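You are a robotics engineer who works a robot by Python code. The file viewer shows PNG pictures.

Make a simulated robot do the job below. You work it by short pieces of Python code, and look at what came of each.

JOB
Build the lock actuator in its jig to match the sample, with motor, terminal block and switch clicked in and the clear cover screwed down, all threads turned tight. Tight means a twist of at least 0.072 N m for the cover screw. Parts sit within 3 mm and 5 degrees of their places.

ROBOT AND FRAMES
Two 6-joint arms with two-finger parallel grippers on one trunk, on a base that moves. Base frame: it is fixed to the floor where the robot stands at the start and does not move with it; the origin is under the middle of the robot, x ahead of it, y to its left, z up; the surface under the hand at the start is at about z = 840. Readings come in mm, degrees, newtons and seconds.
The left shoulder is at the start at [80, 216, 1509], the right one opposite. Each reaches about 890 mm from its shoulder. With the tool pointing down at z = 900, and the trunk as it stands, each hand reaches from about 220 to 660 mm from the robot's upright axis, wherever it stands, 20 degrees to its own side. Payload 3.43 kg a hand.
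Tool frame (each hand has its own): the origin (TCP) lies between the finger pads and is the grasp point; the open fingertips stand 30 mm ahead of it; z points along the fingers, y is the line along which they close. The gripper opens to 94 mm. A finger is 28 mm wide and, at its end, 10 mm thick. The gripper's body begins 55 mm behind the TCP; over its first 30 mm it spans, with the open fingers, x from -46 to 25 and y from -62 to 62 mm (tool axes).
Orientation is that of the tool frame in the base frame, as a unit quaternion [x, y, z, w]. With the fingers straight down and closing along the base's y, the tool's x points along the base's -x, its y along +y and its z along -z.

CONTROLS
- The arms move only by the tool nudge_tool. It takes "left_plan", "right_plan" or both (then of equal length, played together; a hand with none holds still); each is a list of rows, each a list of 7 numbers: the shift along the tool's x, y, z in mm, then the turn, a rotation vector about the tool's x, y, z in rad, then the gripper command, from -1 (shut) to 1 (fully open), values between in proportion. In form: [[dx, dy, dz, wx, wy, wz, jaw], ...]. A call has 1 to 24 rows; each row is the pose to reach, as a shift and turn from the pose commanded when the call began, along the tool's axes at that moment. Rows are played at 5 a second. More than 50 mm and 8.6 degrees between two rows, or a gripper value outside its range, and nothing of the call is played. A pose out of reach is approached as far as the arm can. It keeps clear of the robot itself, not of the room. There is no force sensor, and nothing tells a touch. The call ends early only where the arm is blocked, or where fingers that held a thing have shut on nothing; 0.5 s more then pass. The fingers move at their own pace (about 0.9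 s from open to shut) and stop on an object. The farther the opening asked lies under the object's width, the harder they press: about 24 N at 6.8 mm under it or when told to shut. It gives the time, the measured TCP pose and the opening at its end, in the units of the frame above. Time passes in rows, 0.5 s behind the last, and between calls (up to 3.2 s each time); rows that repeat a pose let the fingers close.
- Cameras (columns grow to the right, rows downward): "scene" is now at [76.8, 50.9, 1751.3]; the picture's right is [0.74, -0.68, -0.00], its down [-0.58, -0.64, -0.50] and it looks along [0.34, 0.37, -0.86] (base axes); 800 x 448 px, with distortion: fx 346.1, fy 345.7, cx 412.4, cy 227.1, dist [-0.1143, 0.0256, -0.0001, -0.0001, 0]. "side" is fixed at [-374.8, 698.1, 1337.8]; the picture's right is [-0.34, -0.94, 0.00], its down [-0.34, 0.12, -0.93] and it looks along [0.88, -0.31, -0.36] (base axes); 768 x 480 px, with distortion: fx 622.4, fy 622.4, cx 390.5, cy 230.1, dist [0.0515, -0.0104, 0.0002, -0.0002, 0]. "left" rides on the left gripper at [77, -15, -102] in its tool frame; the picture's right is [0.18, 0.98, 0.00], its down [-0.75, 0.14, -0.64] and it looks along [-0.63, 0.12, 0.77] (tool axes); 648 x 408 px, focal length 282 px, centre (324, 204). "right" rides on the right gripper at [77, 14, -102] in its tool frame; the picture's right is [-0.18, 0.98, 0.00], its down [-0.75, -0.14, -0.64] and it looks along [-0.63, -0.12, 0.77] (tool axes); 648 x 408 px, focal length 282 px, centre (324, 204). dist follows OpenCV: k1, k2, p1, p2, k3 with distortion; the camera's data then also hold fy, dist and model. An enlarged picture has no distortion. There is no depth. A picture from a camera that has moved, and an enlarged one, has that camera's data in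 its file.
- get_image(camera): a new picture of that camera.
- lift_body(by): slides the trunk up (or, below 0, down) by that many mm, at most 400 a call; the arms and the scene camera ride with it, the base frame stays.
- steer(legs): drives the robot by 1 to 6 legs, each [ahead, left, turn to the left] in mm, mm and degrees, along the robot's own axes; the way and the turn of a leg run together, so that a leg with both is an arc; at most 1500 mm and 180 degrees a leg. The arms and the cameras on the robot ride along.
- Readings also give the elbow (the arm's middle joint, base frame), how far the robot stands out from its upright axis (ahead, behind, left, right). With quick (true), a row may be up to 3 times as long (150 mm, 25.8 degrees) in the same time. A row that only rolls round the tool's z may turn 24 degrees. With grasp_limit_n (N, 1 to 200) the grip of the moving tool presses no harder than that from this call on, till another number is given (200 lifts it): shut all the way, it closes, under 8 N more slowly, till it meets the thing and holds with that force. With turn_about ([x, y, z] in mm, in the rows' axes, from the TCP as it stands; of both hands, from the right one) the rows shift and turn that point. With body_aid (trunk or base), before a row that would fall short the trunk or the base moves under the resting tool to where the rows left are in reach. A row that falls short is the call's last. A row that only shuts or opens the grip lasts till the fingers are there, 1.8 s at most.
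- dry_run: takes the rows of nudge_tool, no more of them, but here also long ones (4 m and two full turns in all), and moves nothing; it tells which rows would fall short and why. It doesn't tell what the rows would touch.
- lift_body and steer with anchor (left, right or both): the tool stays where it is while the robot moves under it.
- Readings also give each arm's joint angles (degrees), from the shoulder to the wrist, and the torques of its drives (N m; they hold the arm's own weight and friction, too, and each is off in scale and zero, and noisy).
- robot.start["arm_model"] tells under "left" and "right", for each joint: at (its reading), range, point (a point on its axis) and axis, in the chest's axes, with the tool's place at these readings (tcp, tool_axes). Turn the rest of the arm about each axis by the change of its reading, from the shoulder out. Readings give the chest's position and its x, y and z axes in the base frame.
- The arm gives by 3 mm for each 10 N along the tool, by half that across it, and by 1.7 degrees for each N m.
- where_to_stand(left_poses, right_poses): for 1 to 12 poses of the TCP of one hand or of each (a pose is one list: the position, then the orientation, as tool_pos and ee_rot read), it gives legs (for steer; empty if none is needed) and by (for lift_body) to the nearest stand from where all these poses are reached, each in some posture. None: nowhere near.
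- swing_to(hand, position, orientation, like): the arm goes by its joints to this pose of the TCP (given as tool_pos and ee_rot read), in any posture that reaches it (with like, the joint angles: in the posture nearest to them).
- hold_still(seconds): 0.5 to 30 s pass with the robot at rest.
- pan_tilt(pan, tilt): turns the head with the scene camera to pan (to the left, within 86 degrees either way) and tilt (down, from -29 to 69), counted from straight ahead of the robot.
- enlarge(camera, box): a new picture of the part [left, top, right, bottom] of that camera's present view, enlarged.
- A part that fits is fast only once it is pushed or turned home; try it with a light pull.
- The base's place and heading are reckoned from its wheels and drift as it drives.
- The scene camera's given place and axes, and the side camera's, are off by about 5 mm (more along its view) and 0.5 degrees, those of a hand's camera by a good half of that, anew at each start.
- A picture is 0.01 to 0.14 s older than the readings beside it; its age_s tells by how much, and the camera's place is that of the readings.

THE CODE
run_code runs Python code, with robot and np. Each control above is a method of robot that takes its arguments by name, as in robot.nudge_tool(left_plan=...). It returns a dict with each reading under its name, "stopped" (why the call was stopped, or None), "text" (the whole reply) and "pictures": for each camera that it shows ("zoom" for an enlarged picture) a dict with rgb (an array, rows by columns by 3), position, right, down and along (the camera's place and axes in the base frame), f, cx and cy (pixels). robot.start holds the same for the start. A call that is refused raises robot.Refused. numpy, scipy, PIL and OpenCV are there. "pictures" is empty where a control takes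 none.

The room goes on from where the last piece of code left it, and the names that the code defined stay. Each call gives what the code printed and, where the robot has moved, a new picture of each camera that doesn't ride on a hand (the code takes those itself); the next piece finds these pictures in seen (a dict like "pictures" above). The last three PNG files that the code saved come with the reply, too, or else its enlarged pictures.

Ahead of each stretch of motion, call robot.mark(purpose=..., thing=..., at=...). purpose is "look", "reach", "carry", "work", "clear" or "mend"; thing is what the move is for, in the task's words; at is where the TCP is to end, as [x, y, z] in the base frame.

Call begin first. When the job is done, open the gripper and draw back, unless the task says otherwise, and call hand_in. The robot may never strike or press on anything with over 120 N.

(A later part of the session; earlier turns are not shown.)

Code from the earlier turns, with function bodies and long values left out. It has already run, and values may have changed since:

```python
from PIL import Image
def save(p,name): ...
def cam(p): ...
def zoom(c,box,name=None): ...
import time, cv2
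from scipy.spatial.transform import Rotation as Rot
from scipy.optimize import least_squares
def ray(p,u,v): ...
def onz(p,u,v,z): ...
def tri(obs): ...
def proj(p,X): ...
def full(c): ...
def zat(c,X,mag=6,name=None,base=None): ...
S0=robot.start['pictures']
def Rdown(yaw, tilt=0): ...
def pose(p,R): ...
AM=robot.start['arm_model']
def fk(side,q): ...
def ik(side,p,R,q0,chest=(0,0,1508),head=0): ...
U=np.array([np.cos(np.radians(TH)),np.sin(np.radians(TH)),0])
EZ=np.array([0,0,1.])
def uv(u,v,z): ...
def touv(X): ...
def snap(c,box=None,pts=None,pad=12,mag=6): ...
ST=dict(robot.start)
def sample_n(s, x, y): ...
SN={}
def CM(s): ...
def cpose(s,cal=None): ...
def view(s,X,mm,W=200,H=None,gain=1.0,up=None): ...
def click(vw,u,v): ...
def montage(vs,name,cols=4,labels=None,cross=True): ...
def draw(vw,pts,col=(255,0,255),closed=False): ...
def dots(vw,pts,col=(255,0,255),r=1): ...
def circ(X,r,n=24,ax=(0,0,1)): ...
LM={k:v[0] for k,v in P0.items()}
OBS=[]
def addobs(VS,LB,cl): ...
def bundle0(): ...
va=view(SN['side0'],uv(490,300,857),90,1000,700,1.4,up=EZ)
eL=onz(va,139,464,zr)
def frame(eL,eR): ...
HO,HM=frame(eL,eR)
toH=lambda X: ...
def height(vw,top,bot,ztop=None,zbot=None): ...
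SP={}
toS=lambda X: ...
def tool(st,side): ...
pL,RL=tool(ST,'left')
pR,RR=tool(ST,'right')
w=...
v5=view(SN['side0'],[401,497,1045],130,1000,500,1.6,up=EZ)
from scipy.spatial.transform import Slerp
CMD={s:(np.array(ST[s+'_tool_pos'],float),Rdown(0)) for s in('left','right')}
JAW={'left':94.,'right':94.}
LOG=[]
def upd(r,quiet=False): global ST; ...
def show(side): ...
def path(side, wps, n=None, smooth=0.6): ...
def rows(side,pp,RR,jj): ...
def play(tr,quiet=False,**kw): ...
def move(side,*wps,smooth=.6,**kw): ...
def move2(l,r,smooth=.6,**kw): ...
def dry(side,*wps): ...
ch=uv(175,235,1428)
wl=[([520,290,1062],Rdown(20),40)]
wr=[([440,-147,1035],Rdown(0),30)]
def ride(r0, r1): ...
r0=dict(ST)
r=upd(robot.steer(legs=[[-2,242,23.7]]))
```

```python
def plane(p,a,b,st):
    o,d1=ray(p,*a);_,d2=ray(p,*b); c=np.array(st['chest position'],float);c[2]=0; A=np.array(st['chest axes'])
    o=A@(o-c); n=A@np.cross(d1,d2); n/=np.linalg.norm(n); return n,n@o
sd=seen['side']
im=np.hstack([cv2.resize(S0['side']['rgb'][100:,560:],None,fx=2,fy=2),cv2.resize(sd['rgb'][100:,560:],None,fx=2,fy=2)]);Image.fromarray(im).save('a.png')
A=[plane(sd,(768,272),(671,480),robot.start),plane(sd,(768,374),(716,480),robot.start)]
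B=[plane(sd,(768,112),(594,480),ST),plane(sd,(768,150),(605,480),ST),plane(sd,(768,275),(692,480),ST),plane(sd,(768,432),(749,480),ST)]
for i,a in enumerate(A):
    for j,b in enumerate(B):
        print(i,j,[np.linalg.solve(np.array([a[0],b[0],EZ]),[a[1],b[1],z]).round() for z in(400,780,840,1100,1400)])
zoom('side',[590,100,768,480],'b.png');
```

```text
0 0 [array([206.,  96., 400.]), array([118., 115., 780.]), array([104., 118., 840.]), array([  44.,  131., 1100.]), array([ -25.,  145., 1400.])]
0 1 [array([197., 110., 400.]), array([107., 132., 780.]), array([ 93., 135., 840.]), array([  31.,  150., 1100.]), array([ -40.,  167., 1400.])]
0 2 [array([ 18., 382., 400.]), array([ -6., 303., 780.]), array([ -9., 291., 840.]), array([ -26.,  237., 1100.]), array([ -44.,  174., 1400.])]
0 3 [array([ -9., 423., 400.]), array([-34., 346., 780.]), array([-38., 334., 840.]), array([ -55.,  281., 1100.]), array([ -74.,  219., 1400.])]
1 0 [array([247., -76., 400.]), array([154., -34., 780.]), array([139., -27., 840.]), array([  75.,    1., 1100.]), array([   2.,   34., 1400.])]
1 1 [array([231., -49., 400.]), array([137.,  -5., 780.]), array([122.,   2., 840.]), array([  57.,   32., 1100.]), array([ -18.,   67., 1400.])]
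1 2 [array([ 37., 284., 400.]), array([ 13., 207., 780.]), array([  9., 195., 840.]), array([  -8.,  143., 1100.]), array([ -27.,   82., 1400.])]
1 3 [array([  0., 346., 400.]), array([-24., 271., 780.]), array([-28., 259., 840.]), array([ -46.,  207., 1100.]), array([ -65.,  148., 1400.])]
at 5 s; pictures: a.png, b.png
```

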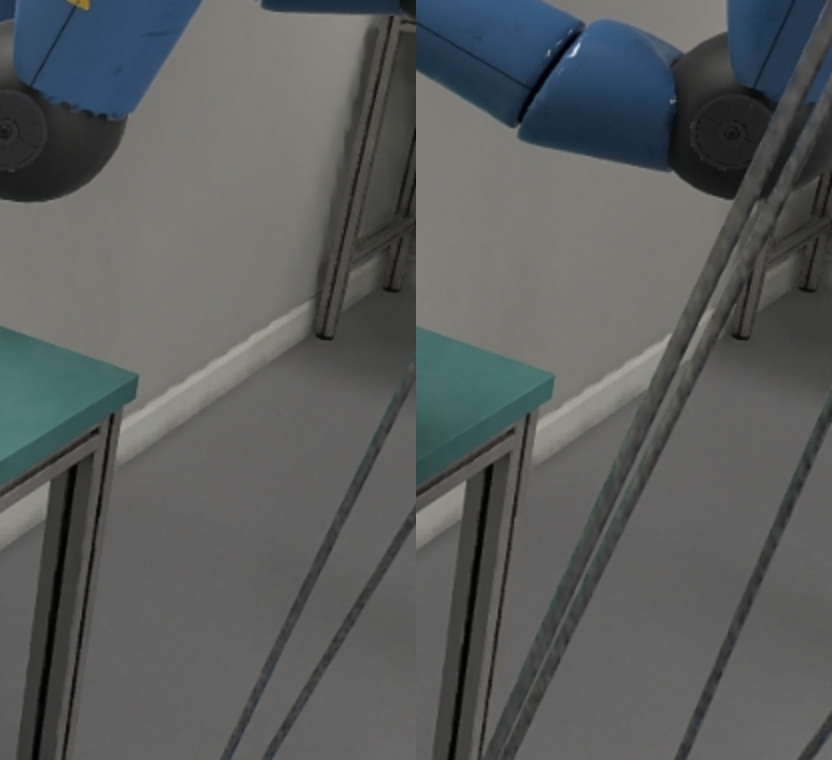

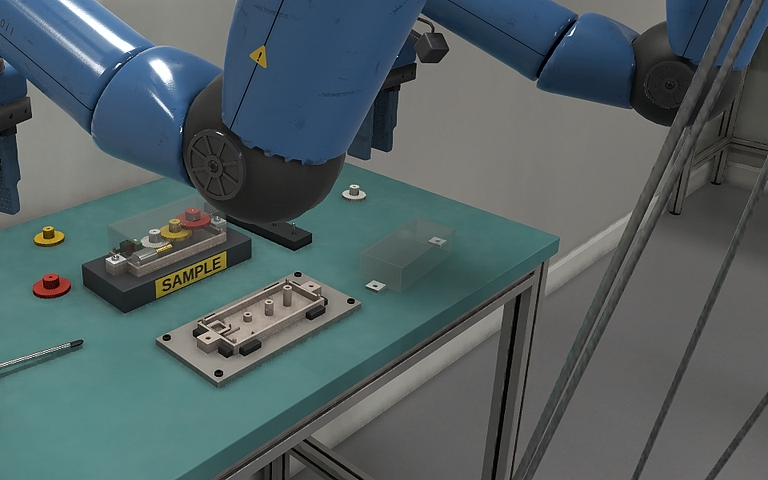

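```python
def pl2(a,b,st,ox=0): 
    f=lambda q:((q[0]-ox)/2+560,q[1]/2+100); return plane(sd,f(a),f(b),st)
A=[pl2((414,370),(226,758),robot.start),pl2((414,520),(269,758),robot.start)]
B=[pl2((826,5),(488,758),ST,416),pl2((830,90),(506,758),ST,416),pl2((830,405),(682,758),ST,416),pl2((830,722),(806,758),ST,416)]
al=A+B;nm=['A0','A1','B0','B1','B2','B3']
for i in range(6):
    for j in range(i+1,6):
        for m in(1,-1):
            a,b=al[i],al[j]
            if m==1 and nm[i][0]==nm[j][0]: continue
            print(nm[i],nm[j],m,[np.linalg.solve(np.array([a[0],b[0]*[1,m,1],EZ]),[a[1],b[1],z]).round().tolist() for z in(300,800,1400)])
```

```text
A0 A1 -1 [[283.0, 11.0, 300.0], [164.0, 33.0, 800.0], [21.0, 60.0, 1400.0]]
A0 B0 1 [[210.0, 123.0, 300.0], [110.0, 117.0, 800.0], [-11.0, 110.0, 1400.0]]
A0 B0 -1 [[255.0, 54.0, 300.0], [152.0, 51.0, 800.0], [29.0, 48.0, 1400.0]]
A0 B1 1 [[215.0, 115.0, 300.0], [103.0, 128.0, 800.0], [-32.0, 143.0, 1400.0]]
A0 B1 -1 [[253.0, 56.0, 300.0], [145.0, 62.0, 800.0], [15.0, 69.0, 1400.0]]
A0 B2 1 [[57.0, 361.0, 300.0], [6.0, 279.0, 800.0], [-56.0, 180.0, 1400.0]]
A0 B2 -1 [[152.0, 213.0, 300.0], [79.0, 165.0, 800.0], [-9.0, 106.0, 1400.0]]
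A0 B3 1 [[129.0, 250.0, 300.0], [16.0, 263.0, 800.0], [-119.0, 278.0, 1400.0]]
A0 B3 -1 [[135.0, 240.0, 300.0], [23.0, 252.0, 800.0], [-111.0, 266.0, 1400.0]]
A1 B0 1 [[211.0, 120.0, 300.0], [134.0, 22.0, 800.0], [41.0, -96.0, 1400.0]]
A1 B0 -1 [[253.0, 44.0, 300.0], [141.0, 8.0, 800.0], [8.0, -35.0, 1400.0]]
A1 B1 1 [[216.0, 110.0, 300.0], [121.0, 45.0, 800.0], [7.0, -34.0, 1400.0]]
A1 B1 -1 [[251.0, 46.0, 300.0], [136.0, 19.0, 800.0], [-3.0, -14.0, 1400.0]]
A1 B2 1 [[48.0, 420.0, 300.0], [11.0, 247.0, 800.0], [-33.0, 40.0, 1400.0]]
A1 B2 -1 [[154.0, 224.0, 300.0], [74.0, 132.0, 800.0], [-23.0, 21.0, 1400.0]]
A1 B3 1 [[128.0, 272.0, 300.0], [17.0, 237.0, 800.0], [-117.0, 195.0, 1400.0]]
A1 B3 -1 [[136.0, 258.0, 300.0], [23.0, 225.0, 800.0], [-112.0, 185.0, 1400.0]]
B0 B1 -1 [[241.0, 1.0, 300.0], [135.0, 17.0, 800.0], [8.0, 36.0, 1400.0]]
B0 B2 -1 [[166.0, 297.0, 300.0], [87.0, 209.0, 800.0], [-9.0, 103.0, 1400.0]]
B0 B3 -1 [[138.0, 410.0, 300.0], [26.0, 448.0, 800.0], [-108.0, 494.0, 1400.0]]
B1 B2 -1 [[170.0, 319.0, 300.0], [86.0, 205.0, 800.0], [-15.0, 67.0, 1400.0]]
B1 B3 -1 [[139.0, 460.0, 300.0], [26.0, 471.0, 800.0], [-108.0, 483.0, 1400.0]]
B2 B3 -1 [[131.0, -84.0, 300.0], [22.0, 179.0, 800.0], [-108.0, 494.0, 1400.0]]
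at 5 s; pictures: none, as the robot has not moved
```

```python
robot.mark(purpose='reach',thing='gear pin in the rack',at=[float(x) for x in uv(615,92,955)])
r0=dict(ST); r=upd(robot.steer(legs=[[127,-3,0]])); ride(r0,ST)
if not r['stopped']:
    r0=dict(ST); r=upd(robot.lift_body(by=-80)); ride(r0,ST)
    r=upd(robot.pan_tilt(pan=0,tilt=66))
print(r['text']); show('left');show('right'); print(touv(np.array(ST['chest position'])))
```

```text
t: 10.1
left_tool_pos: [422.2, 764.2, 982.8]
left_ee_rot: [-0.376, 0.927, 0.0, 0.001]
left_width: 40.0
left_joint angles: [9.8, 16.7, 0.0, 97.3, 0.0, -113.9, 10.3]
left_joint torques: [0.89, 14.09, 0.39, 6.98, 0.03, -0.12, -0.06]
left_elbow: [171.8, 597.7, 1091.2]
right_tool_pos: [528.7, 333.2, 954.9]
right_ee_rot: [-0.209, 0.978, -0.001, 0.0]
right_width: 29.8
right_joint angles: [-10.8, 3.5, 0.0, 109.7, 0.0, -113.1, 10.8]
right_joint torques: [0.18, 8.41, -0.91, 6.95, -0.01, 0.08, -0.1]
right_elbow: [276.1, 155.0, 1069.0]
trunk travel left (down, up): [-760.0, 80.0]
robot x, y, heading: [69.5, 289.9, 24.0]
stands out: [568.0, 403.0, 377.0, 373.0]
chest position: [66.5, 288.0, 1429.0]
chest axes: [[0.9132, 0.4076, -0.0002], [-0.4076, 0.9132, 0.0], [0.0002, 0.0001, 1.0]]
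head pan, tilt: [0.0, 65.9]
t=10.1 left pos [422.2 764.2 982.8] err [-1.02  0.28 -0.2 ] rot err [ 0.04 -0.11  0.11] w 40.0 q [9.8, 16.7, 0.0, 97.3, 0.0, -113.9, 10.3] tq [0.89, 14.09, 0.39, 6.98, 0.03, -0.12, -0.06] chest [66.5, 288.0, 1429.0]
t=10.1 right pos [528.7 333.2 954.9] err [ 0.47  0.95 -1.1 ] rot err [-0.11 -0.02  0.08] w 29.8 q [-10.8, 3.5, 0.0, 109.7, 0.0, -113.1, 10.8] tq [0.18, 8.41, -0.91, 6.95, -0.01, 0.08, -0.1] chest [66.5, 288.0, 1429.0]
[ 176.65  236.98 1429.  ]
at 10 s; pictures: scene, side
```

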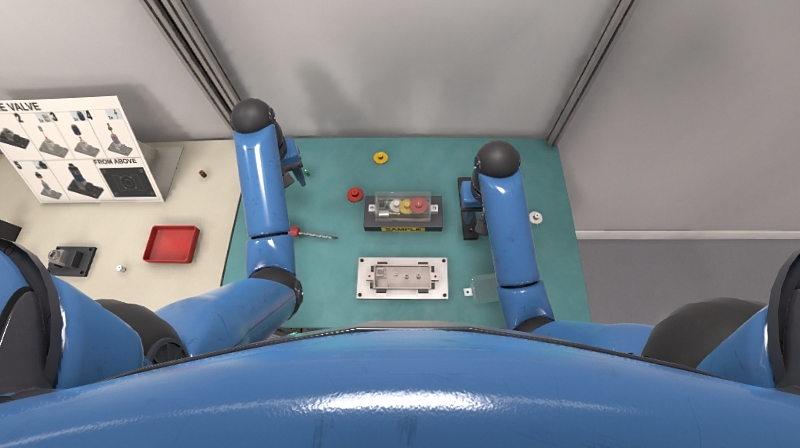

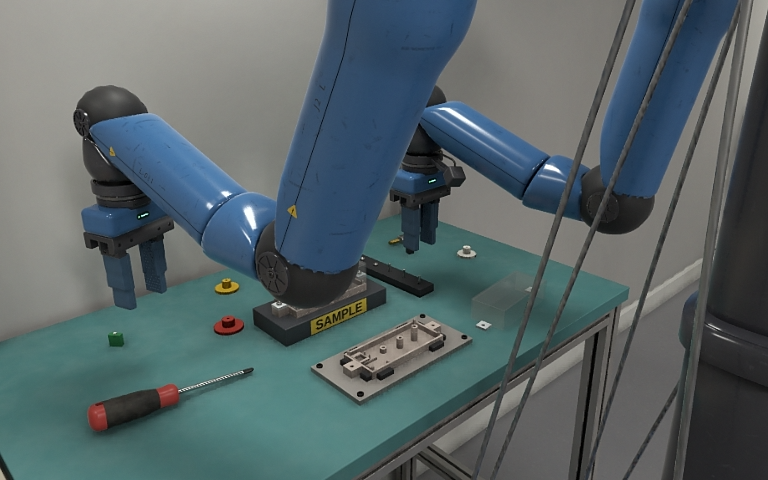

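```python
SN['right1']=snap('right',box=[0,0,648,260]); SN['left1']=snap('left',box=[0,0,648,260]); SN['scene1']=snap('scene',box=[285,145,550,305])
Image.fromarray(np.vstack([SN['right1']['rgb'][:300],SN['left1']['rgb'][:300]])).save('a.png')
VS=[];LB=[];FO=[]
for k,side in [('left0','left'),('left1','left'),('right0','right'),('right1','right')]:
    s=SN[k]; p,R=tool(s['state'],side); w=s['state'][side+'_width']
    for y in(-1,1):
        for x in(1,-1):
            VS.append(view(s,p+R.apply([14*x,y*(w/2+1.15),30])+[.7,1.2,.5],12,200,gain=2));LB.append(f'{k} {x} {y}');FO.append((side,x,y,w))
montage(VS,'b.png',4,LB)
```

```text
at 10 s; pictures: a.png, b.png
```

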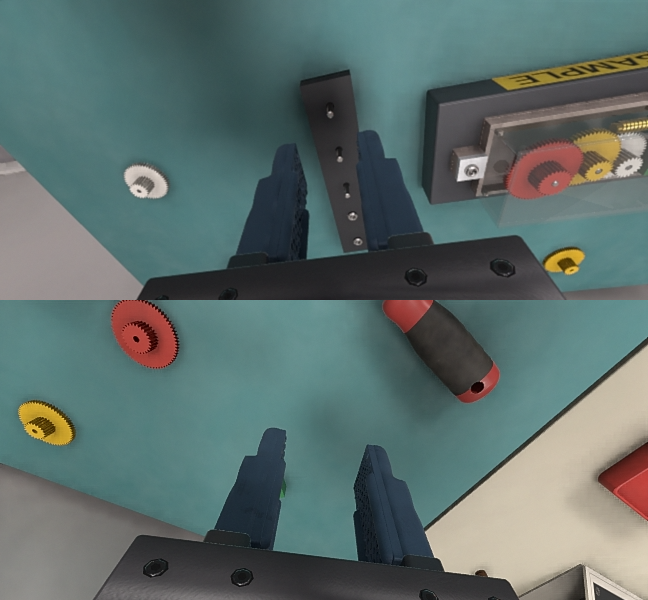

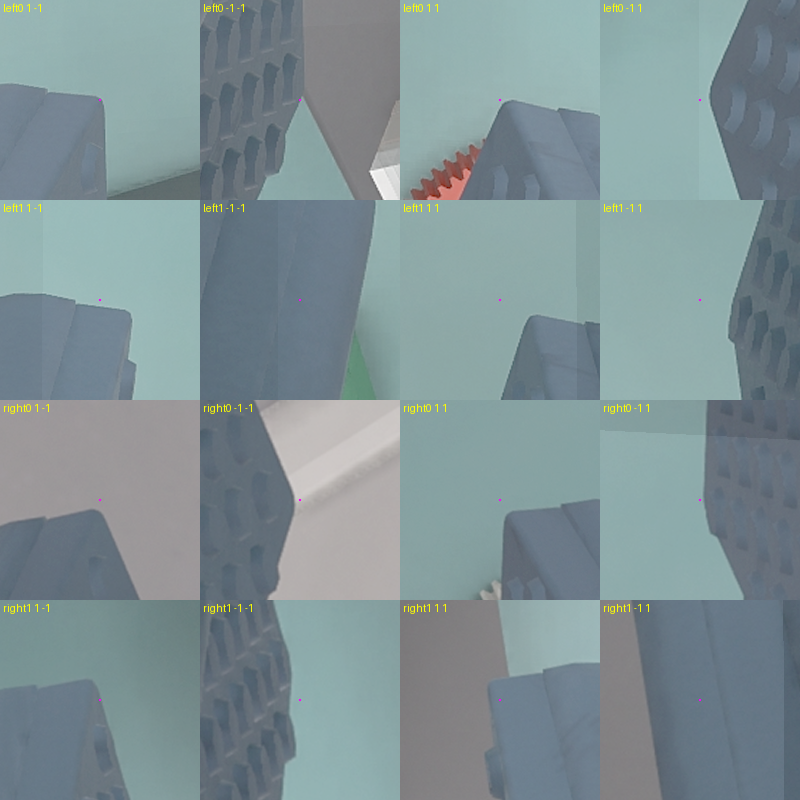

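```python
cl=[(104,97),(304,96),(507,99),(709,94),(133,311),None,(529,314),(731,309),(100,507),(296,505),(505,512),(704,508),(95,678),(292,676),(487,679),None]
def cks(VS,cl): return [None if c is None else click(v,c[0]-v['off'][0],c[1]-v['off'][1]) for v,c in zip(VS,cl)]
FC=[(f,c[1]) for f,c in zip(FO,cks(VS,cl)) if c]
CT={}
for side in('left','right'):
    ts=[];Ms=[]
    for k in'01':
        s=SN[side+k];p,R=tool(s['state'],side);o,M=cpose(s);ts.append(R.inv().apply(o-p-[.7,1.2,.5]));Ms.append(R.inv()*Rot.from_matrix(M))
    print(side,ts,np.degrees((Ms[0].inv()*Ms[1]).as_rotvec()))
    M0=Rot.concatenate(Ms).mean()
    def f(x):
        M=(M0*Rot.from_rotvec(np.radians(x[3:6]))).as_matrix(); r=[]
        for (sd_,a,b,w),q in FC:
            if sd_!=side: continue
            d=(np.array([a*x[7],b*(w/2+x[6]),30])-x[:3])@M; r+=list((d[:2]/d[2]-q)*d[2]/[.08,.08 if a>0 else .3])
        return np.r_[r,x[3:6]/.12,(x[:3]-np.mean(ts,0))/1.5,(x[6]-1.15)/.3,(x[7]-14)/.3]
    so=least_squares(f,np.r_[ts[0],0,0,0,1.15,14]); print(so.x,so.fun[:-8])
    CT[side]=(so.x[:3],(M0*Rot.from_rotvec(np.radians(so.x[3:6]))).as_matrix())
LM['Sy']=SP['Sy'];LM['earL']=eL
fromH=lambda a,b,z:HO+np.array([a,b,z])@HM
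LM['boss1']=fromH(6.97,16.11,-1.1);LM['boss2']=fromH(.15,-10.27,6.66)
LM['red']=onz(view(SN['side0'],[508,650,859],30),100,100,858.9)
req=[('right1','white pin3 scr1 Sr Sw yellow'),('left1','yellow red'),('side0','red'),('scene1','yellow white earL earR Sr red')]
def lmview(req,name='a.png',mm=30,cols=5):
    global VS,LB
    VS=[];LB=[]
    for k,ns in req:
        for n in ns.split(): VS.append(view(SN[k],LM[n],mm,200,gain=1.3));LB.append(n+' '+k)
    montage(VS,name,cols,LB)
lmview(req)
```

```text
left [array([  79.31,  -14.15, -101.88]), array([  79.47,  -12.29, -103.29])] [-0.04 -0.09  0.01]
[  78.25  -13.95 -100.62    0.02   -0.07   -0.04    0.73   13.7 ] [-0.27  0.19 -0.02 -0.62 -0.62 -0.3  -0.54  0.1   0.04  0.32  1.23 -0.23  0.15  0.55]
right [array([  78.56,   11.19, -103.12]), array([  80.63,   10.46, -101.72])] [-0.19  0.15  0.1 ]
[  78.26   10.85 -101.2     0.      0.03   -0.16    0.77   13.72] [-0.54  0.61  0.67 -0.11 -0.21 -0.62 -0.41 -0.15 -0.5  -0.48  0.19 -0.35  0.8   0.66]
at 10 s; pictures: a.png
```

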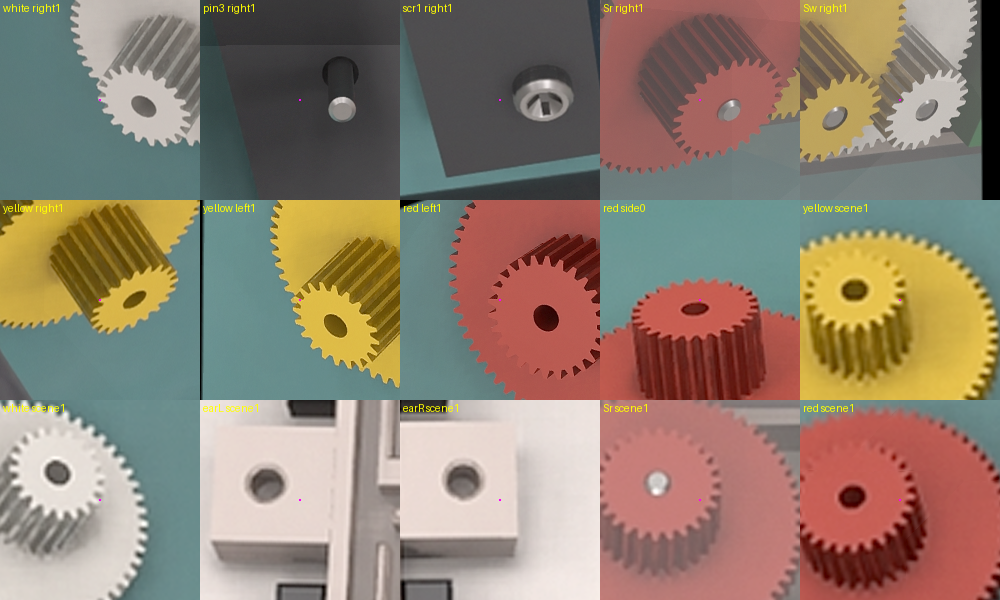

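```python
addobs(VS,LB,[(144,106),(342,110),(543,104),(729,110),(927,110),(134,300),(335,326),(546,318),(695,309),(855,289),(57,471),(265,484),(463,480),(657,483),(852,496)])
cpose0=cpose
def cpose(s,cal=None): return s['pose'] if 'pose' in s else cpose0(s,cal)
def pert(P,x): return P[0]+x[:3],Rot.from_rotvec(np.radians(x[3:])).as_matrix()@P[1]
def bundle(free,newpts=(),sig=(6,.4),psig=.12):
    ob=[o for o in OBS if any(o[1] is s for s in free)]; names=sorted({o[0] for o in ob}); ob=[o for o in OBS if o[0] in names]
    P=[cpose(s) for s in free]; n=len(free)
    def f(x):
        PP=[pert(P[i],x[6*i:6*i+6]) for i in range(n)]; X=x[6*n:].reshape(-1,3); r=[]
        for nm_,s,q in ob:
            o,M=next((PP[i] for i in range(n) if free[i] is s),None) or cpose(s); d=(LM[nm_]+X[names.index(nm_)]-o)@M; r+=list((d[:2]/d[2]-q)*d[2]/.12)
        return np.r_[r,(x[:6*n].reshape(-1,6)/np.repeat(sig,3)).ravel(),np.concatenate([X[i]/(10 if k in newpts else psig) for i,k in enumerate(names)])]
    so=least_squares(f,np.zeros(6*n+3*len(names)))
    for i,s in enumerate(free): s['pose']=pert(P[i],so.x[6*i:6*i+6]); print(s['cam'],so.x[6*i:6*i+6])
    for i,k in enumerate(names): LM[k]=LM[k]+so.x[6*n+3*i:6*n+3*i+3]
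    print('max res',np.abs(so.fun[:2*len(ob)]).max()*.12)
bundle([SN['right1'],SN['left1'],SN['scene1']],['red'])
def toolW(s):
    o,M=cpose(s);t,Mt=CT[s['cam']];R=M@Mt.T; return o-R@t,Rot.from_matrix(R)
OFF={}
for side in('left','right'):
    p,R=toolW(SN[side+'1']); print(side,p,p-CMD[side][0],np.degrees((R*CMD[side][1].inv()).as_rotvec()),'vs reading',p-tool(ST,side)[0],np.degrees((R*tool(ST,side)[1].inv()).as_rotvec()))
    OFF[side]=[p-CMD[side][0],R*CMD[side][1].inv()]
LM['pin1']=LM['pin3']+(LM['scr1']-LM['pin3'])*[.5,.5,0];LM['pin2']=(LM['pin1']+LM['pin3'])/2;LM['scr2']=LM['scr1']+(LM['pin3']-LM['scr1'])*[.25,.25,0]
VS=[view(SN[k],LM[n]-[0,0,7],26,250,gain=1.8) for k in('right1','side0') for n in('pin3','pin2','pin1','scr2')];LB=[n+' ' for k in'ab' for n in('pin3','pin2','pin1','scr2')]
montage(VS,'a.png',4,LB,False)
```

```text
right [-0.87 -5.61 -0.08 -0.18 -0.21 -0.18]
left [ 1.74 -5.73 -1.02 -0.09  0.03 -0.17]
scene [ 0.46 -7.25  1.11  0.13  0.11 -0.25]
max res 0.1747418819088825
left [422.73 759.79 984.87] [-0.49 -4.13  1.87] [ 0.01 -0.06 -0.08] vs reading [ 0.53 -4.41  2.07] [-0.03  0.04 -0.19]
right [527.13 327.05 956.19] [-1.11 -5.2   0.19] [-0.11 -0.29 -0.24] vs reading [-1.57 -6.15  1.29] [ 0.01 -0.27 -0.32]
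at 10 s; pictures: a.png
```

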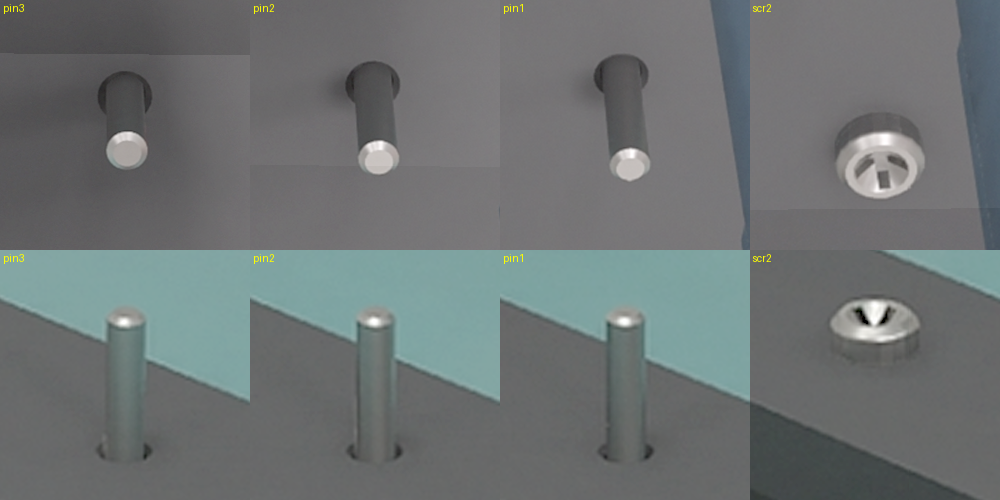

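```python
addobs(VS,LB,[(127,153),(379,162),(630,168),(881,172),(126,315),(376,314),(625,314),(875,313)])
for n in('pin3','pin2','pin1','scr2'):
    ob=[o for o in OBS if o[0]==n]
    A_=np.zeros((3,3));b_=np.zeros(3)
    for _,s,q in ob:
        o,M=cpose(s);d=M@np.r_[q,1];d/=np.linalg.norm(d);P_=np.eye(3)-np.outer(d,d);A_+=P_;b_+=P_@o
    LM[n]=np.linalg.solve(A_,b_);print(n,LM[n])
Rz=lambda a:Rot.from_euler('z',a,degrees=True)
OFF['right'][1]=Rz(-.2);OFF['left'][1]=Rz(-.15)
def toC(side,wps): return [(None if w[0] is None else np.array(w[0],float)-OFF[side][0],None if w[1] is None else OFF[side][1].inv()*w[1],*w[2:]) for w in wps]
def mv(side,*wps,**kw): return move(side,*toC(side,wps),**kw)
def cur(side): return CMD[side][0]+OFF[side][0],OFF[side][1]*CMD[side][1]
def grip(side,w,**kw):
    p,R=CMD[side]; return play({side:(p[None],Rot.concatenate([R]),np.array([w],float))},**kw)
def mark(purpose,thing,at,side='right'): robot.mark(purpose=purpose,thing=thing,at=[float(x) for x in np.array(at)-OFF[side][0]])
def hsnap(side,pts,pad=14):
    # pts in W; pose first guessed from the command
    p,R=cur(side);t,Mt=CT[side];P=(p+R.apply(t),R.as_matrix()@Mt); bx=[]
    for g in pts:
        d=(np.atleast_2d(np.array(g,float))-P[0])@P[1]
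        if (d[:,2]<10).any(): continue
        q=d[:,:2]/d[:,2:]*282.5+[324,204]; bx.append([*(q.min(0)-pad),*(q.max(0)+pad)])
    s=snap(side,box=bx); s['pose']=P; s['cmd']=CMD[side]; return s
YAW=23.45
R=Rdown(YAW); g=LM['pin3']-R.apply([7,0,21.5])
mark('reach','gear pin',g)
mv('right',(g+[0,0,22],R,16,25),(g,R,14,12))
s=SN['r2']=hsnap('right',[LM[n] for n in('pin3','pin2','pin1','scr2','white','Sr')]); save(s,'b.png')
SN['s2']=snap('side',pts=[LM['pin3']])
v=[view(s,LM['pin3']-[0,0,8],45,500,400,1.8),view(SN['s2'],LM['pin3']-[0,0,8],70,500,400,1.8)]
for x in v: dots(x,[LM['pin3'],LM['pin2']]+[g+R.apply([a*13.7,b*7.75,30]) for a in(1,-1) for b in(1,-1)],r=1.5)
montage(v,'a.png',2,cross=False)
```

```text
pin3 [524.69 327.11 870.62]
pin2 [557.28 342.78 870.7 ]
pin1 [589.78 358.41 870.67]
scr2 [622.22 374.01 859.02]
t=11.6 right pos [531.8 335.7 891.3] err [-0.42  0.61 -0.63] rot err [-0.05  0.22 -0.11] w 15.6 q [-10.8, 2.5, 0.0, 99.1, 0.0, -101.7, 11.3] tq [0.02, 8.04, -0.71, 6.97, 0.03, 0.1, -0.12] chest [66.6, 288.0, 1429.0]
at 12 s; pictures: scene, side, b.png, a.png
```

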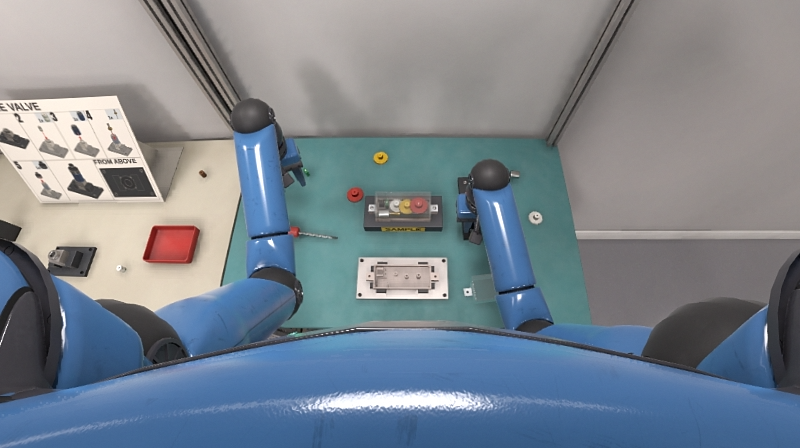

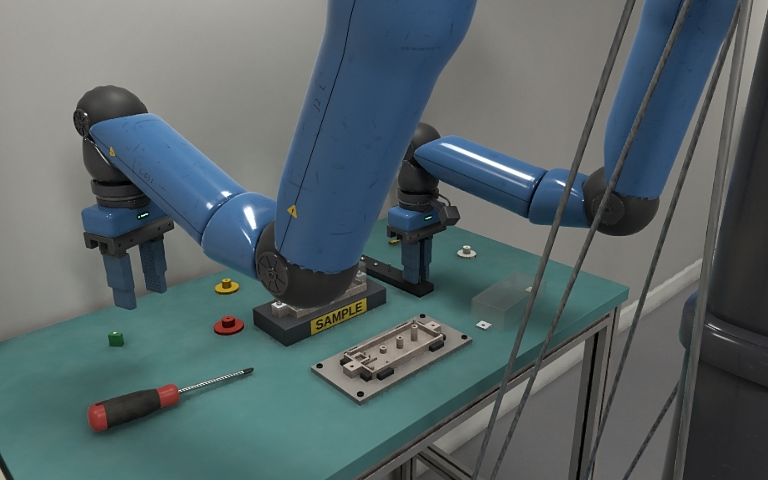

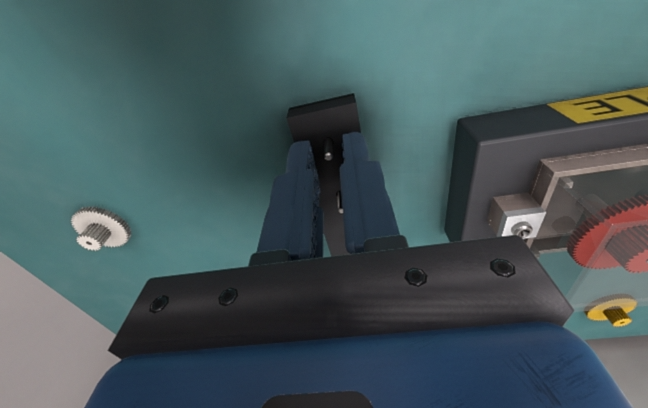

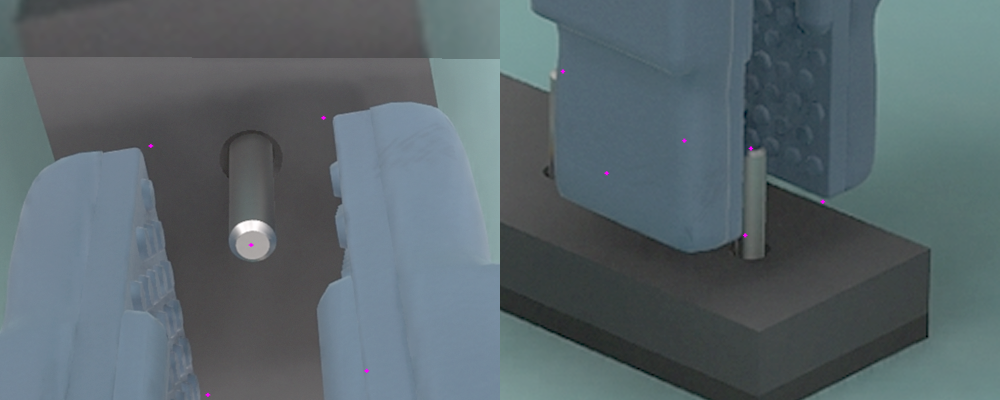

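```python
print(cpose(SN['side0']),cpose(SN['s2']),[(t['f'],t['cx'],t['cy']) for t in SN['s2']['tiles']])
v=[view(SN[k],LM['pin3']-[0,0,12],60,500,400,2) for k in('side0','s2')]
for x in v: dots(x,[LM['pin3'],LM['pin2']],r=1.5)
montage(v,'a.png',2,cross=False)
```

```text
(array([-372.93,  699.24, 1335.06]), array([[-0.34, -0.34,  0.88],
       [-0.94,  0.12, -0.31],
       [-0.  , -0.93, -0.36]])) (array([-372.93,  699.24, 1335.06]), array([[-0.34, -0.34,  0.88],
       [-0.94,  0.12, -0.31],
       [-0.  , -0.93, -0.36]])) [(3737.4, 225.2, -53.5)]
at 12 s; pictures: a.png
```

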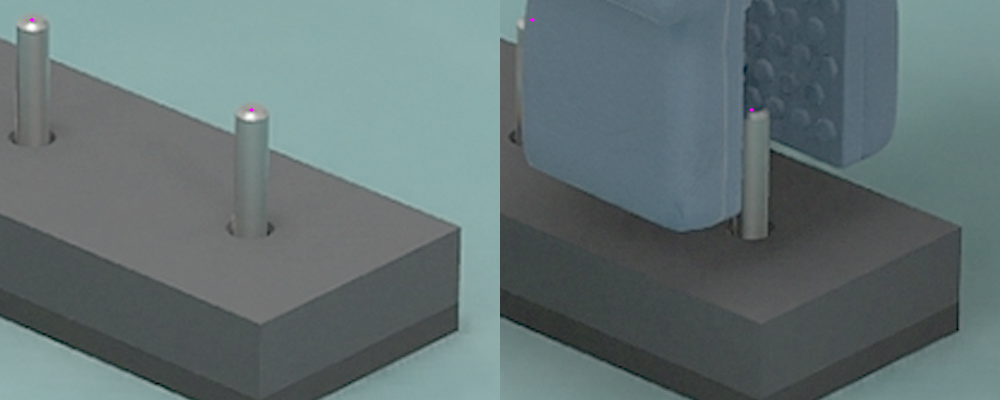

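```python
grip('right',0)
mark('carry','gear pin',LM['boss1']-R.apply([7,0,40]))
t=LM['boss1']-R.apply([7,0,48])+[0,0,4]
mv('right',(g+[0,0,18],R,0,12),(g+[0,0,50],R,0,25),([t[0],t[1],g[2]+50],R,0,40),(t,R,0,15))
def look(side,X,name='a.png',mm=40,cams=('side',),extra=(),gain=1.6,W=500,H=500):
    global SH,SS,VV
    SH=hsnap(side,[[X+[0,0,-10],X+[0,0,25]]]+list(extra)); SS=[snap(c,pts=[[X+[0,0,-10],X+[0,0,20]]]) for c in cams]
    for s in SS:
        if s['cam']=='scene': s['pose']=SN['scene1']['pose']
    VV=[view(s,X,mm,W,H,gain,up=None if s is SH or s['cam']=='scene' else EZ) for s in [SH]+SS]
    if name: montage(VV,name,len(VV),cross=False)
HBOX=[fromH(a,b,0) for a in(-50,50) for b in(-108,108)]
look('right',LM['boss1']+[0,0,8],extra=[HBOX]); save(SH,'b.png'); SN['r3']=SH
```

```text
t=12.3 right pos [532.3 335.2 889.4] err [ 0.08  0.11 -2.53] rot err [-0.02  0.11 -0.11] w 2.5 q [-10.9, 2.4, 0.0, 99.3, 0.0, -101.8, 11.3] tq [-0.19, 7.06, -0.81, 6.79, 0.02, -0.18, -0.07] chest [66.7, 288.1, 1429.1]
t=15.1 right pos [353.3 462.5 910.4] err [-0.4   0.22 -1.17] rot err [ 0.11  0.02 -0.11] w 2.5 q [-45.7, 1.4, 0.0, 103.9, 0.0, -105.3, 46.1] tq [-0.03, 7.94, -0.57, 7.2, -0.01, 0.13, -0.16] chest [66.5, 288.1, 1429.1]
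at 15 s; pictures: scene, side, a.png, b.png
```

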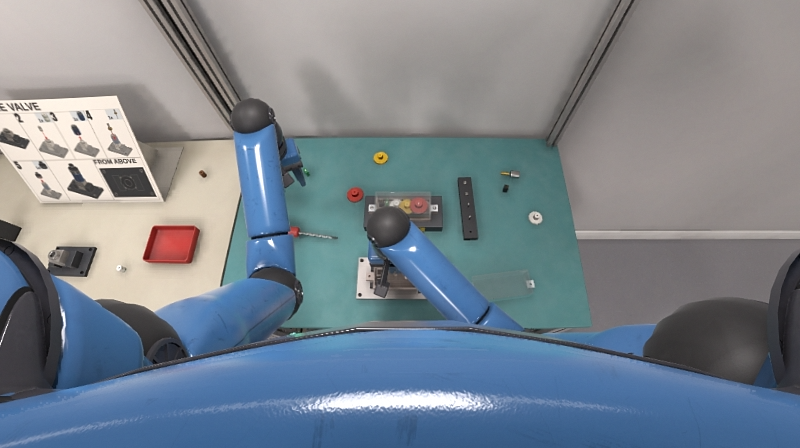

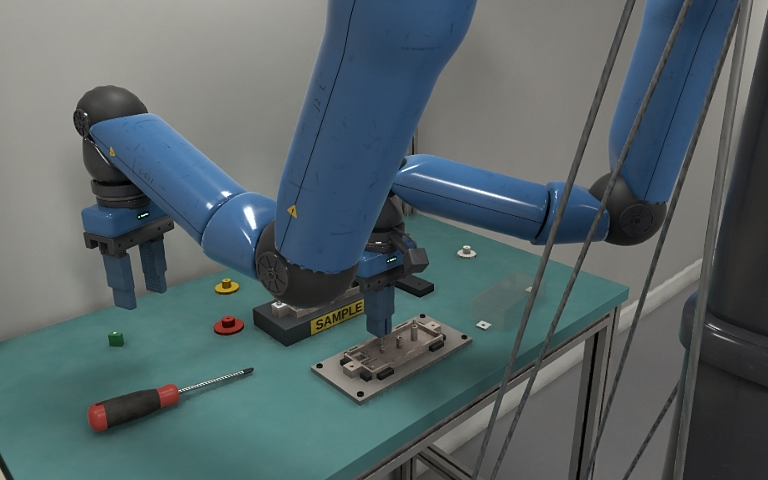

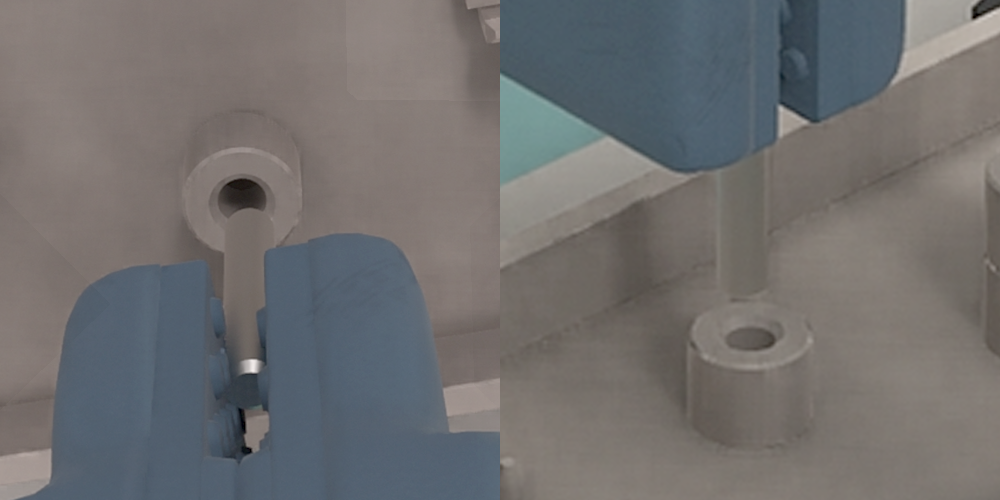

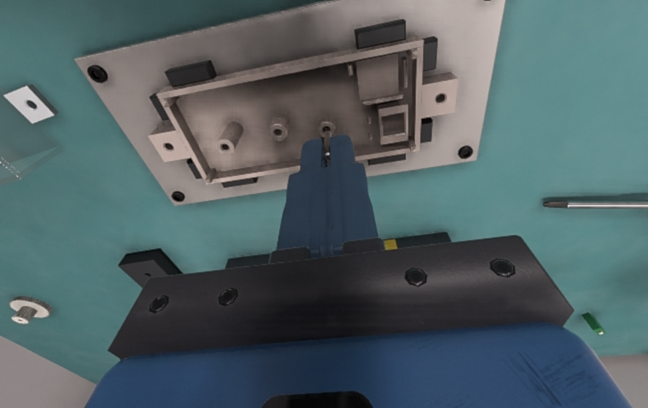

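```python
LM['boltNR']=fromH(-43,-101,-9.2);LM['boltNL']=fromH(-43,101,-9.2)
for n,(a,b) in dict(postNL=(-1,1),postFL=(1,1),postNR=(-1,-1),postFR=(1,-1)).items(): LM[n]=fromH(25.8*a,64.8*b,6.7)
LM['peg1']=fromH(18.1,41.1,-3);LM['peg2']=fromH(8.1,41.1,-3)
ns='boltFL boltFR boltNR earL earR boss1 boss2 boss3 peg1 peg2'
lmview([('r3',ns),('side0',ns)],mm=16)
save(view(SH,fromH(0,45,-4),80,900,800,1.4,up=U),'b.png')
v=[view(SH,LM['boss1']+[0,0,4],16,500,600,1.3),view(SS[0],LM['boss1']+[0,0,6],20,500,600,1.3,up=EZ)]
for x in v: x['rgb']=cv2.normalize(x['rgb'],None,0,255,cv2.NORM_MINMAX)
montage(v,'c.png',2,cross=False)
```

```text
at 15 s; pictures: a.png, b.png, c.png
```

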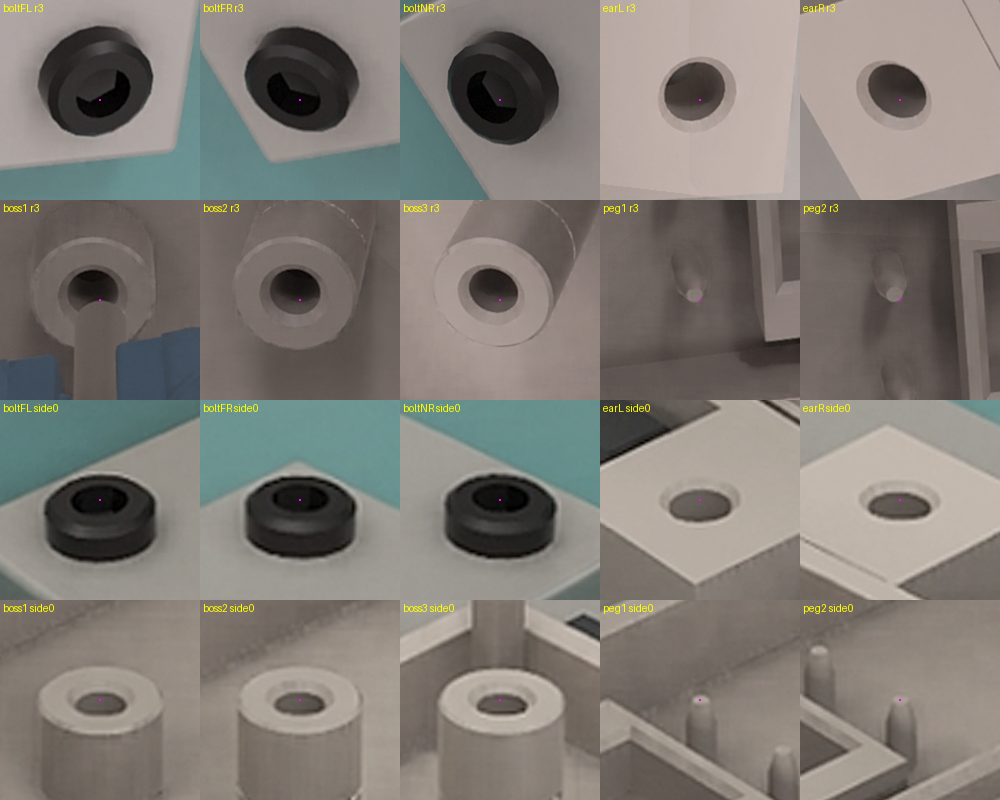

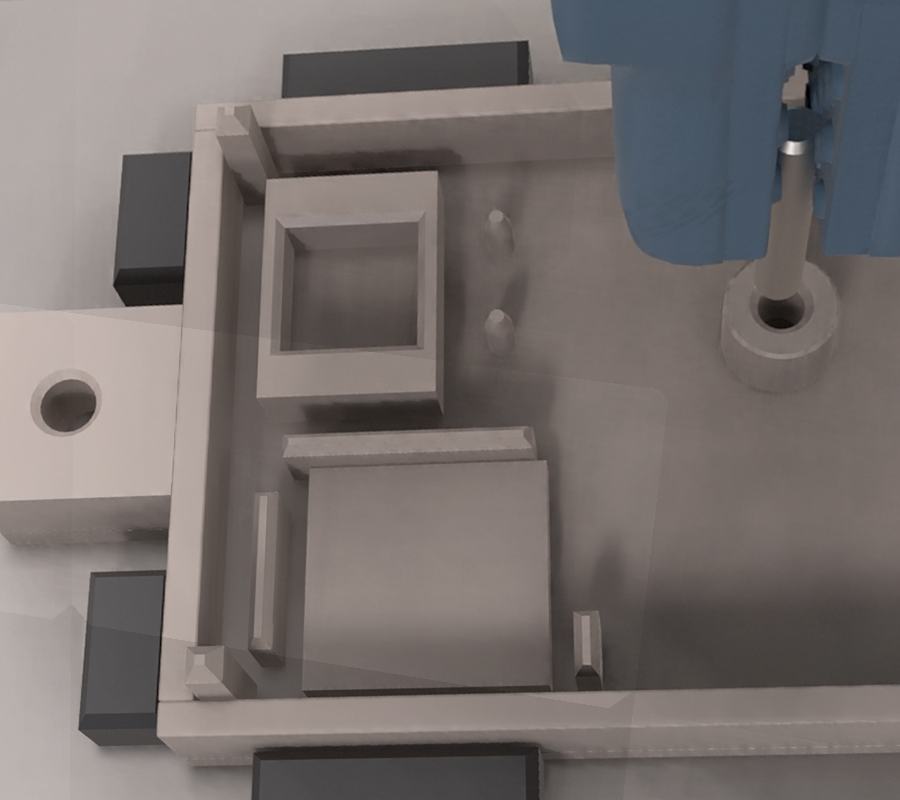

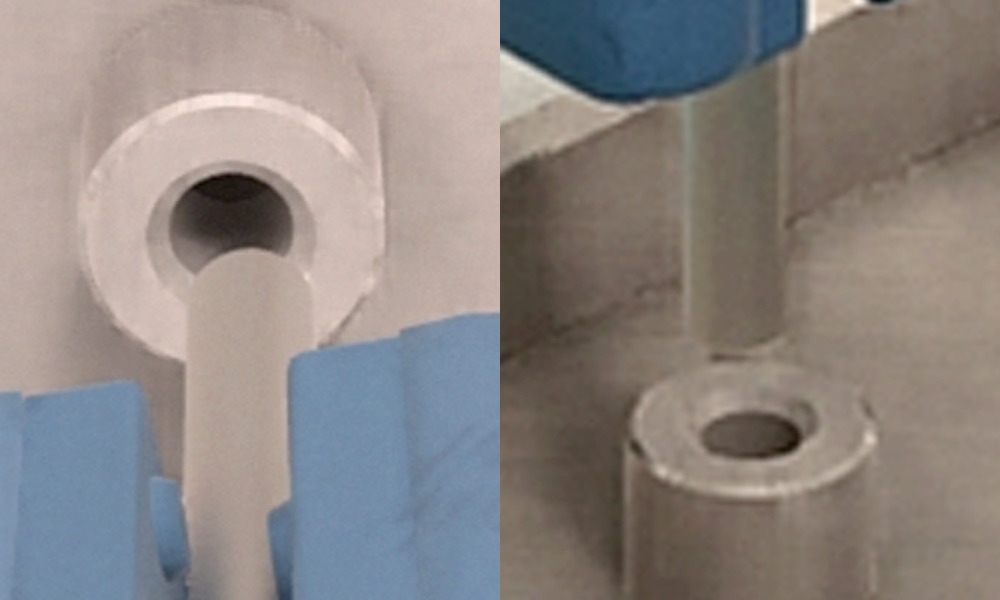

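```python
addobs(VS,LB,[(103,94),(294,94),(492,97),(697,94.5),(894,94),(93,293),(294,294.5),(491,293.5),(694,295),(894,294),(100,499.5),(300,500),(500,499),(700,501),(900,500),(100,699),(300,699.5),(501,700),(700,700),(900,700)])
vH=view(SH,fromH(0,45,-4),80,900,800,1.4,up=U)
bundle([SN['r3']],['boltNR','peg1','peg2','boss1','boss2','earL'])
def T3(*cs):
    A_=np.zeros((3,3));b_=np.zeros(3);L_=[]
    for s,q in cs:
        o,M=cpose(s);d=M@np.r_[q,1];d/=np.linalg.norm(d);P_=np.eye(3)-np.outer(d,d);A_+=P_;b_+=P_@o;L_.append((o,P_))
    X=np.linalg.solve(A_,b_); T3.res=max(np.linalg.norm(P_@(X-o)) for o,P_ in L_); return X
def ONZ(c,z):
    o,M=cpose(c[0]);d=M@np.r_[c[1],1]; return o+d*(z-o[2])/d[2]
HO,HM=frame(LM['earL'].copy(),LM['earR'].copy()); YAW=np.degrees(np.arctan2(HM[0,1],HM[0,0])); print(HO,YAW)
for n in ns.split(): print(n,toH(LM[n]))
def trep(s):
    side=s['cam'];p,R_=toolW(s); c=s['cmd']; print('toolW',p,'off',p-c[0],'rot',np.degrees((R_*c[1].inv()).as_rotvec()),'| vs reading',p-tool(s['state'],side)[0]); return p,R_
p,R_=trep(SH)
E=T3(*cks(v,[(250,305),(736,330)])); print('pin end',E-LM['boss1'],T3.res,R_.inv().apply(E-p))
# cradle
for n,(q1,q2) in dict(ribR=((506,340),(528,431)),ribL=((334,421),(288,439)),bedFR=((526,374),(547,461)),endF=((358,450),(264,492)),stop=((678,392),(586,612)),sock1=((252,256),(438,171)),sock2=((412,353),(438,391)),sock3=((272,418),(257,399))).items():
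    print(n,toH(T3(click(va,*q1),click(vH,*q2))),round(T3.res,2))
```

```text
right [ 0.33  1.27 -0.4  -0.2  -0.09 -0.09]
max res 0.12915805857411822
[346.25 436.77 860.77] 23.403952362034943
boltFL [ 43.22 100.92  -9.02]
boltFR [  43.29 -101.16   -9.16]
boltNR [ -42.87 -101.22   -9.12]
earL [-0.   79.06 -0.07]
earR [ -0.   -79.06   0.07]
boss1 [ 6.86 16.07 -0.95]
boss2 [  0.08 -10.17   6.86]
boss3 [  0.18 -39.17  13.86]
peg1 [18.19 40.95 -3.07]
peg2 [ 8.14 40.98 -3.04]
toolW [353.13 457.88 911.41] off [-0.58 -4.41 -0.16] rot [-0.2  -0.09 -0.29] | vs reading [-0.17 -4.62  1.01]
pin end [0.35 0.59 4.46] 0.05204476774753426 [ 7.29  0.01 47.12]
ribR [-2.86 38.41 -3.08] 0.12
ribL [-3.26 59.37 -2.37] 0.09
bedFR [-4.26 37.07 -6.68] 0.25
endF [-8.39 61.15 -2.04] 0.24
stop [-19.87  33.47  -2.3 ] 0.28
sock1 [23.28 46.4  -3.17] 0.0
sock2 [ 1.12 46.27 -3.  ] 0.03
sock3 [ 1.14 62.58 -2.97] 0.16
at 15 s; pictures: none, as the robot has not moved
```

```python
OFF['right'][0]=p-CMD['right'][0]
t=cur('right')[0]-(E-LM['boss1'])+[0,0,.5]   # pin end level with the boss top
mark('work','gear pin',t-[0,0,10])
mv('right',(t+[0,0,1.5],R,0,3),(t-[0,0,10],R,0,2.5),smooth=.1)
look('right',LM['boss1']+[0,0,8],extra=[LM[n] for n in('earL','earR','boss2','boss3')])
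def fdots(v,side,w=None):
    p,R_=cur(side); w=ST[side+'_width'] if w is None else w
    dots(v,[p+R_.apply([a*13.7,b*(w/2+.75),30]) for a in(1,-1) for b in(1,-1)],r=1.5)
for x in VV: fdots(x,'right'); draw(x,circ(LM['boss1'],5),closed=True)
montage(VV,'a.png',2,cross=False)
```

```text
t=16.8 right pos [351.4 462.9 898.6] err [-1.95  1.2   0.99] rot err [0.2  0.16 0.  ] w 2.5 q [-45.6, 0.9, 0.0, 102.2, 0.1, -103.0, 46.1] tq [0.25, 6.32, -0.73, 5.56, -0.06, -0.27, -0.13] chest [66.3, 287.9, 1429.1]
at 17 s; pictures: scene, side, a.png
```

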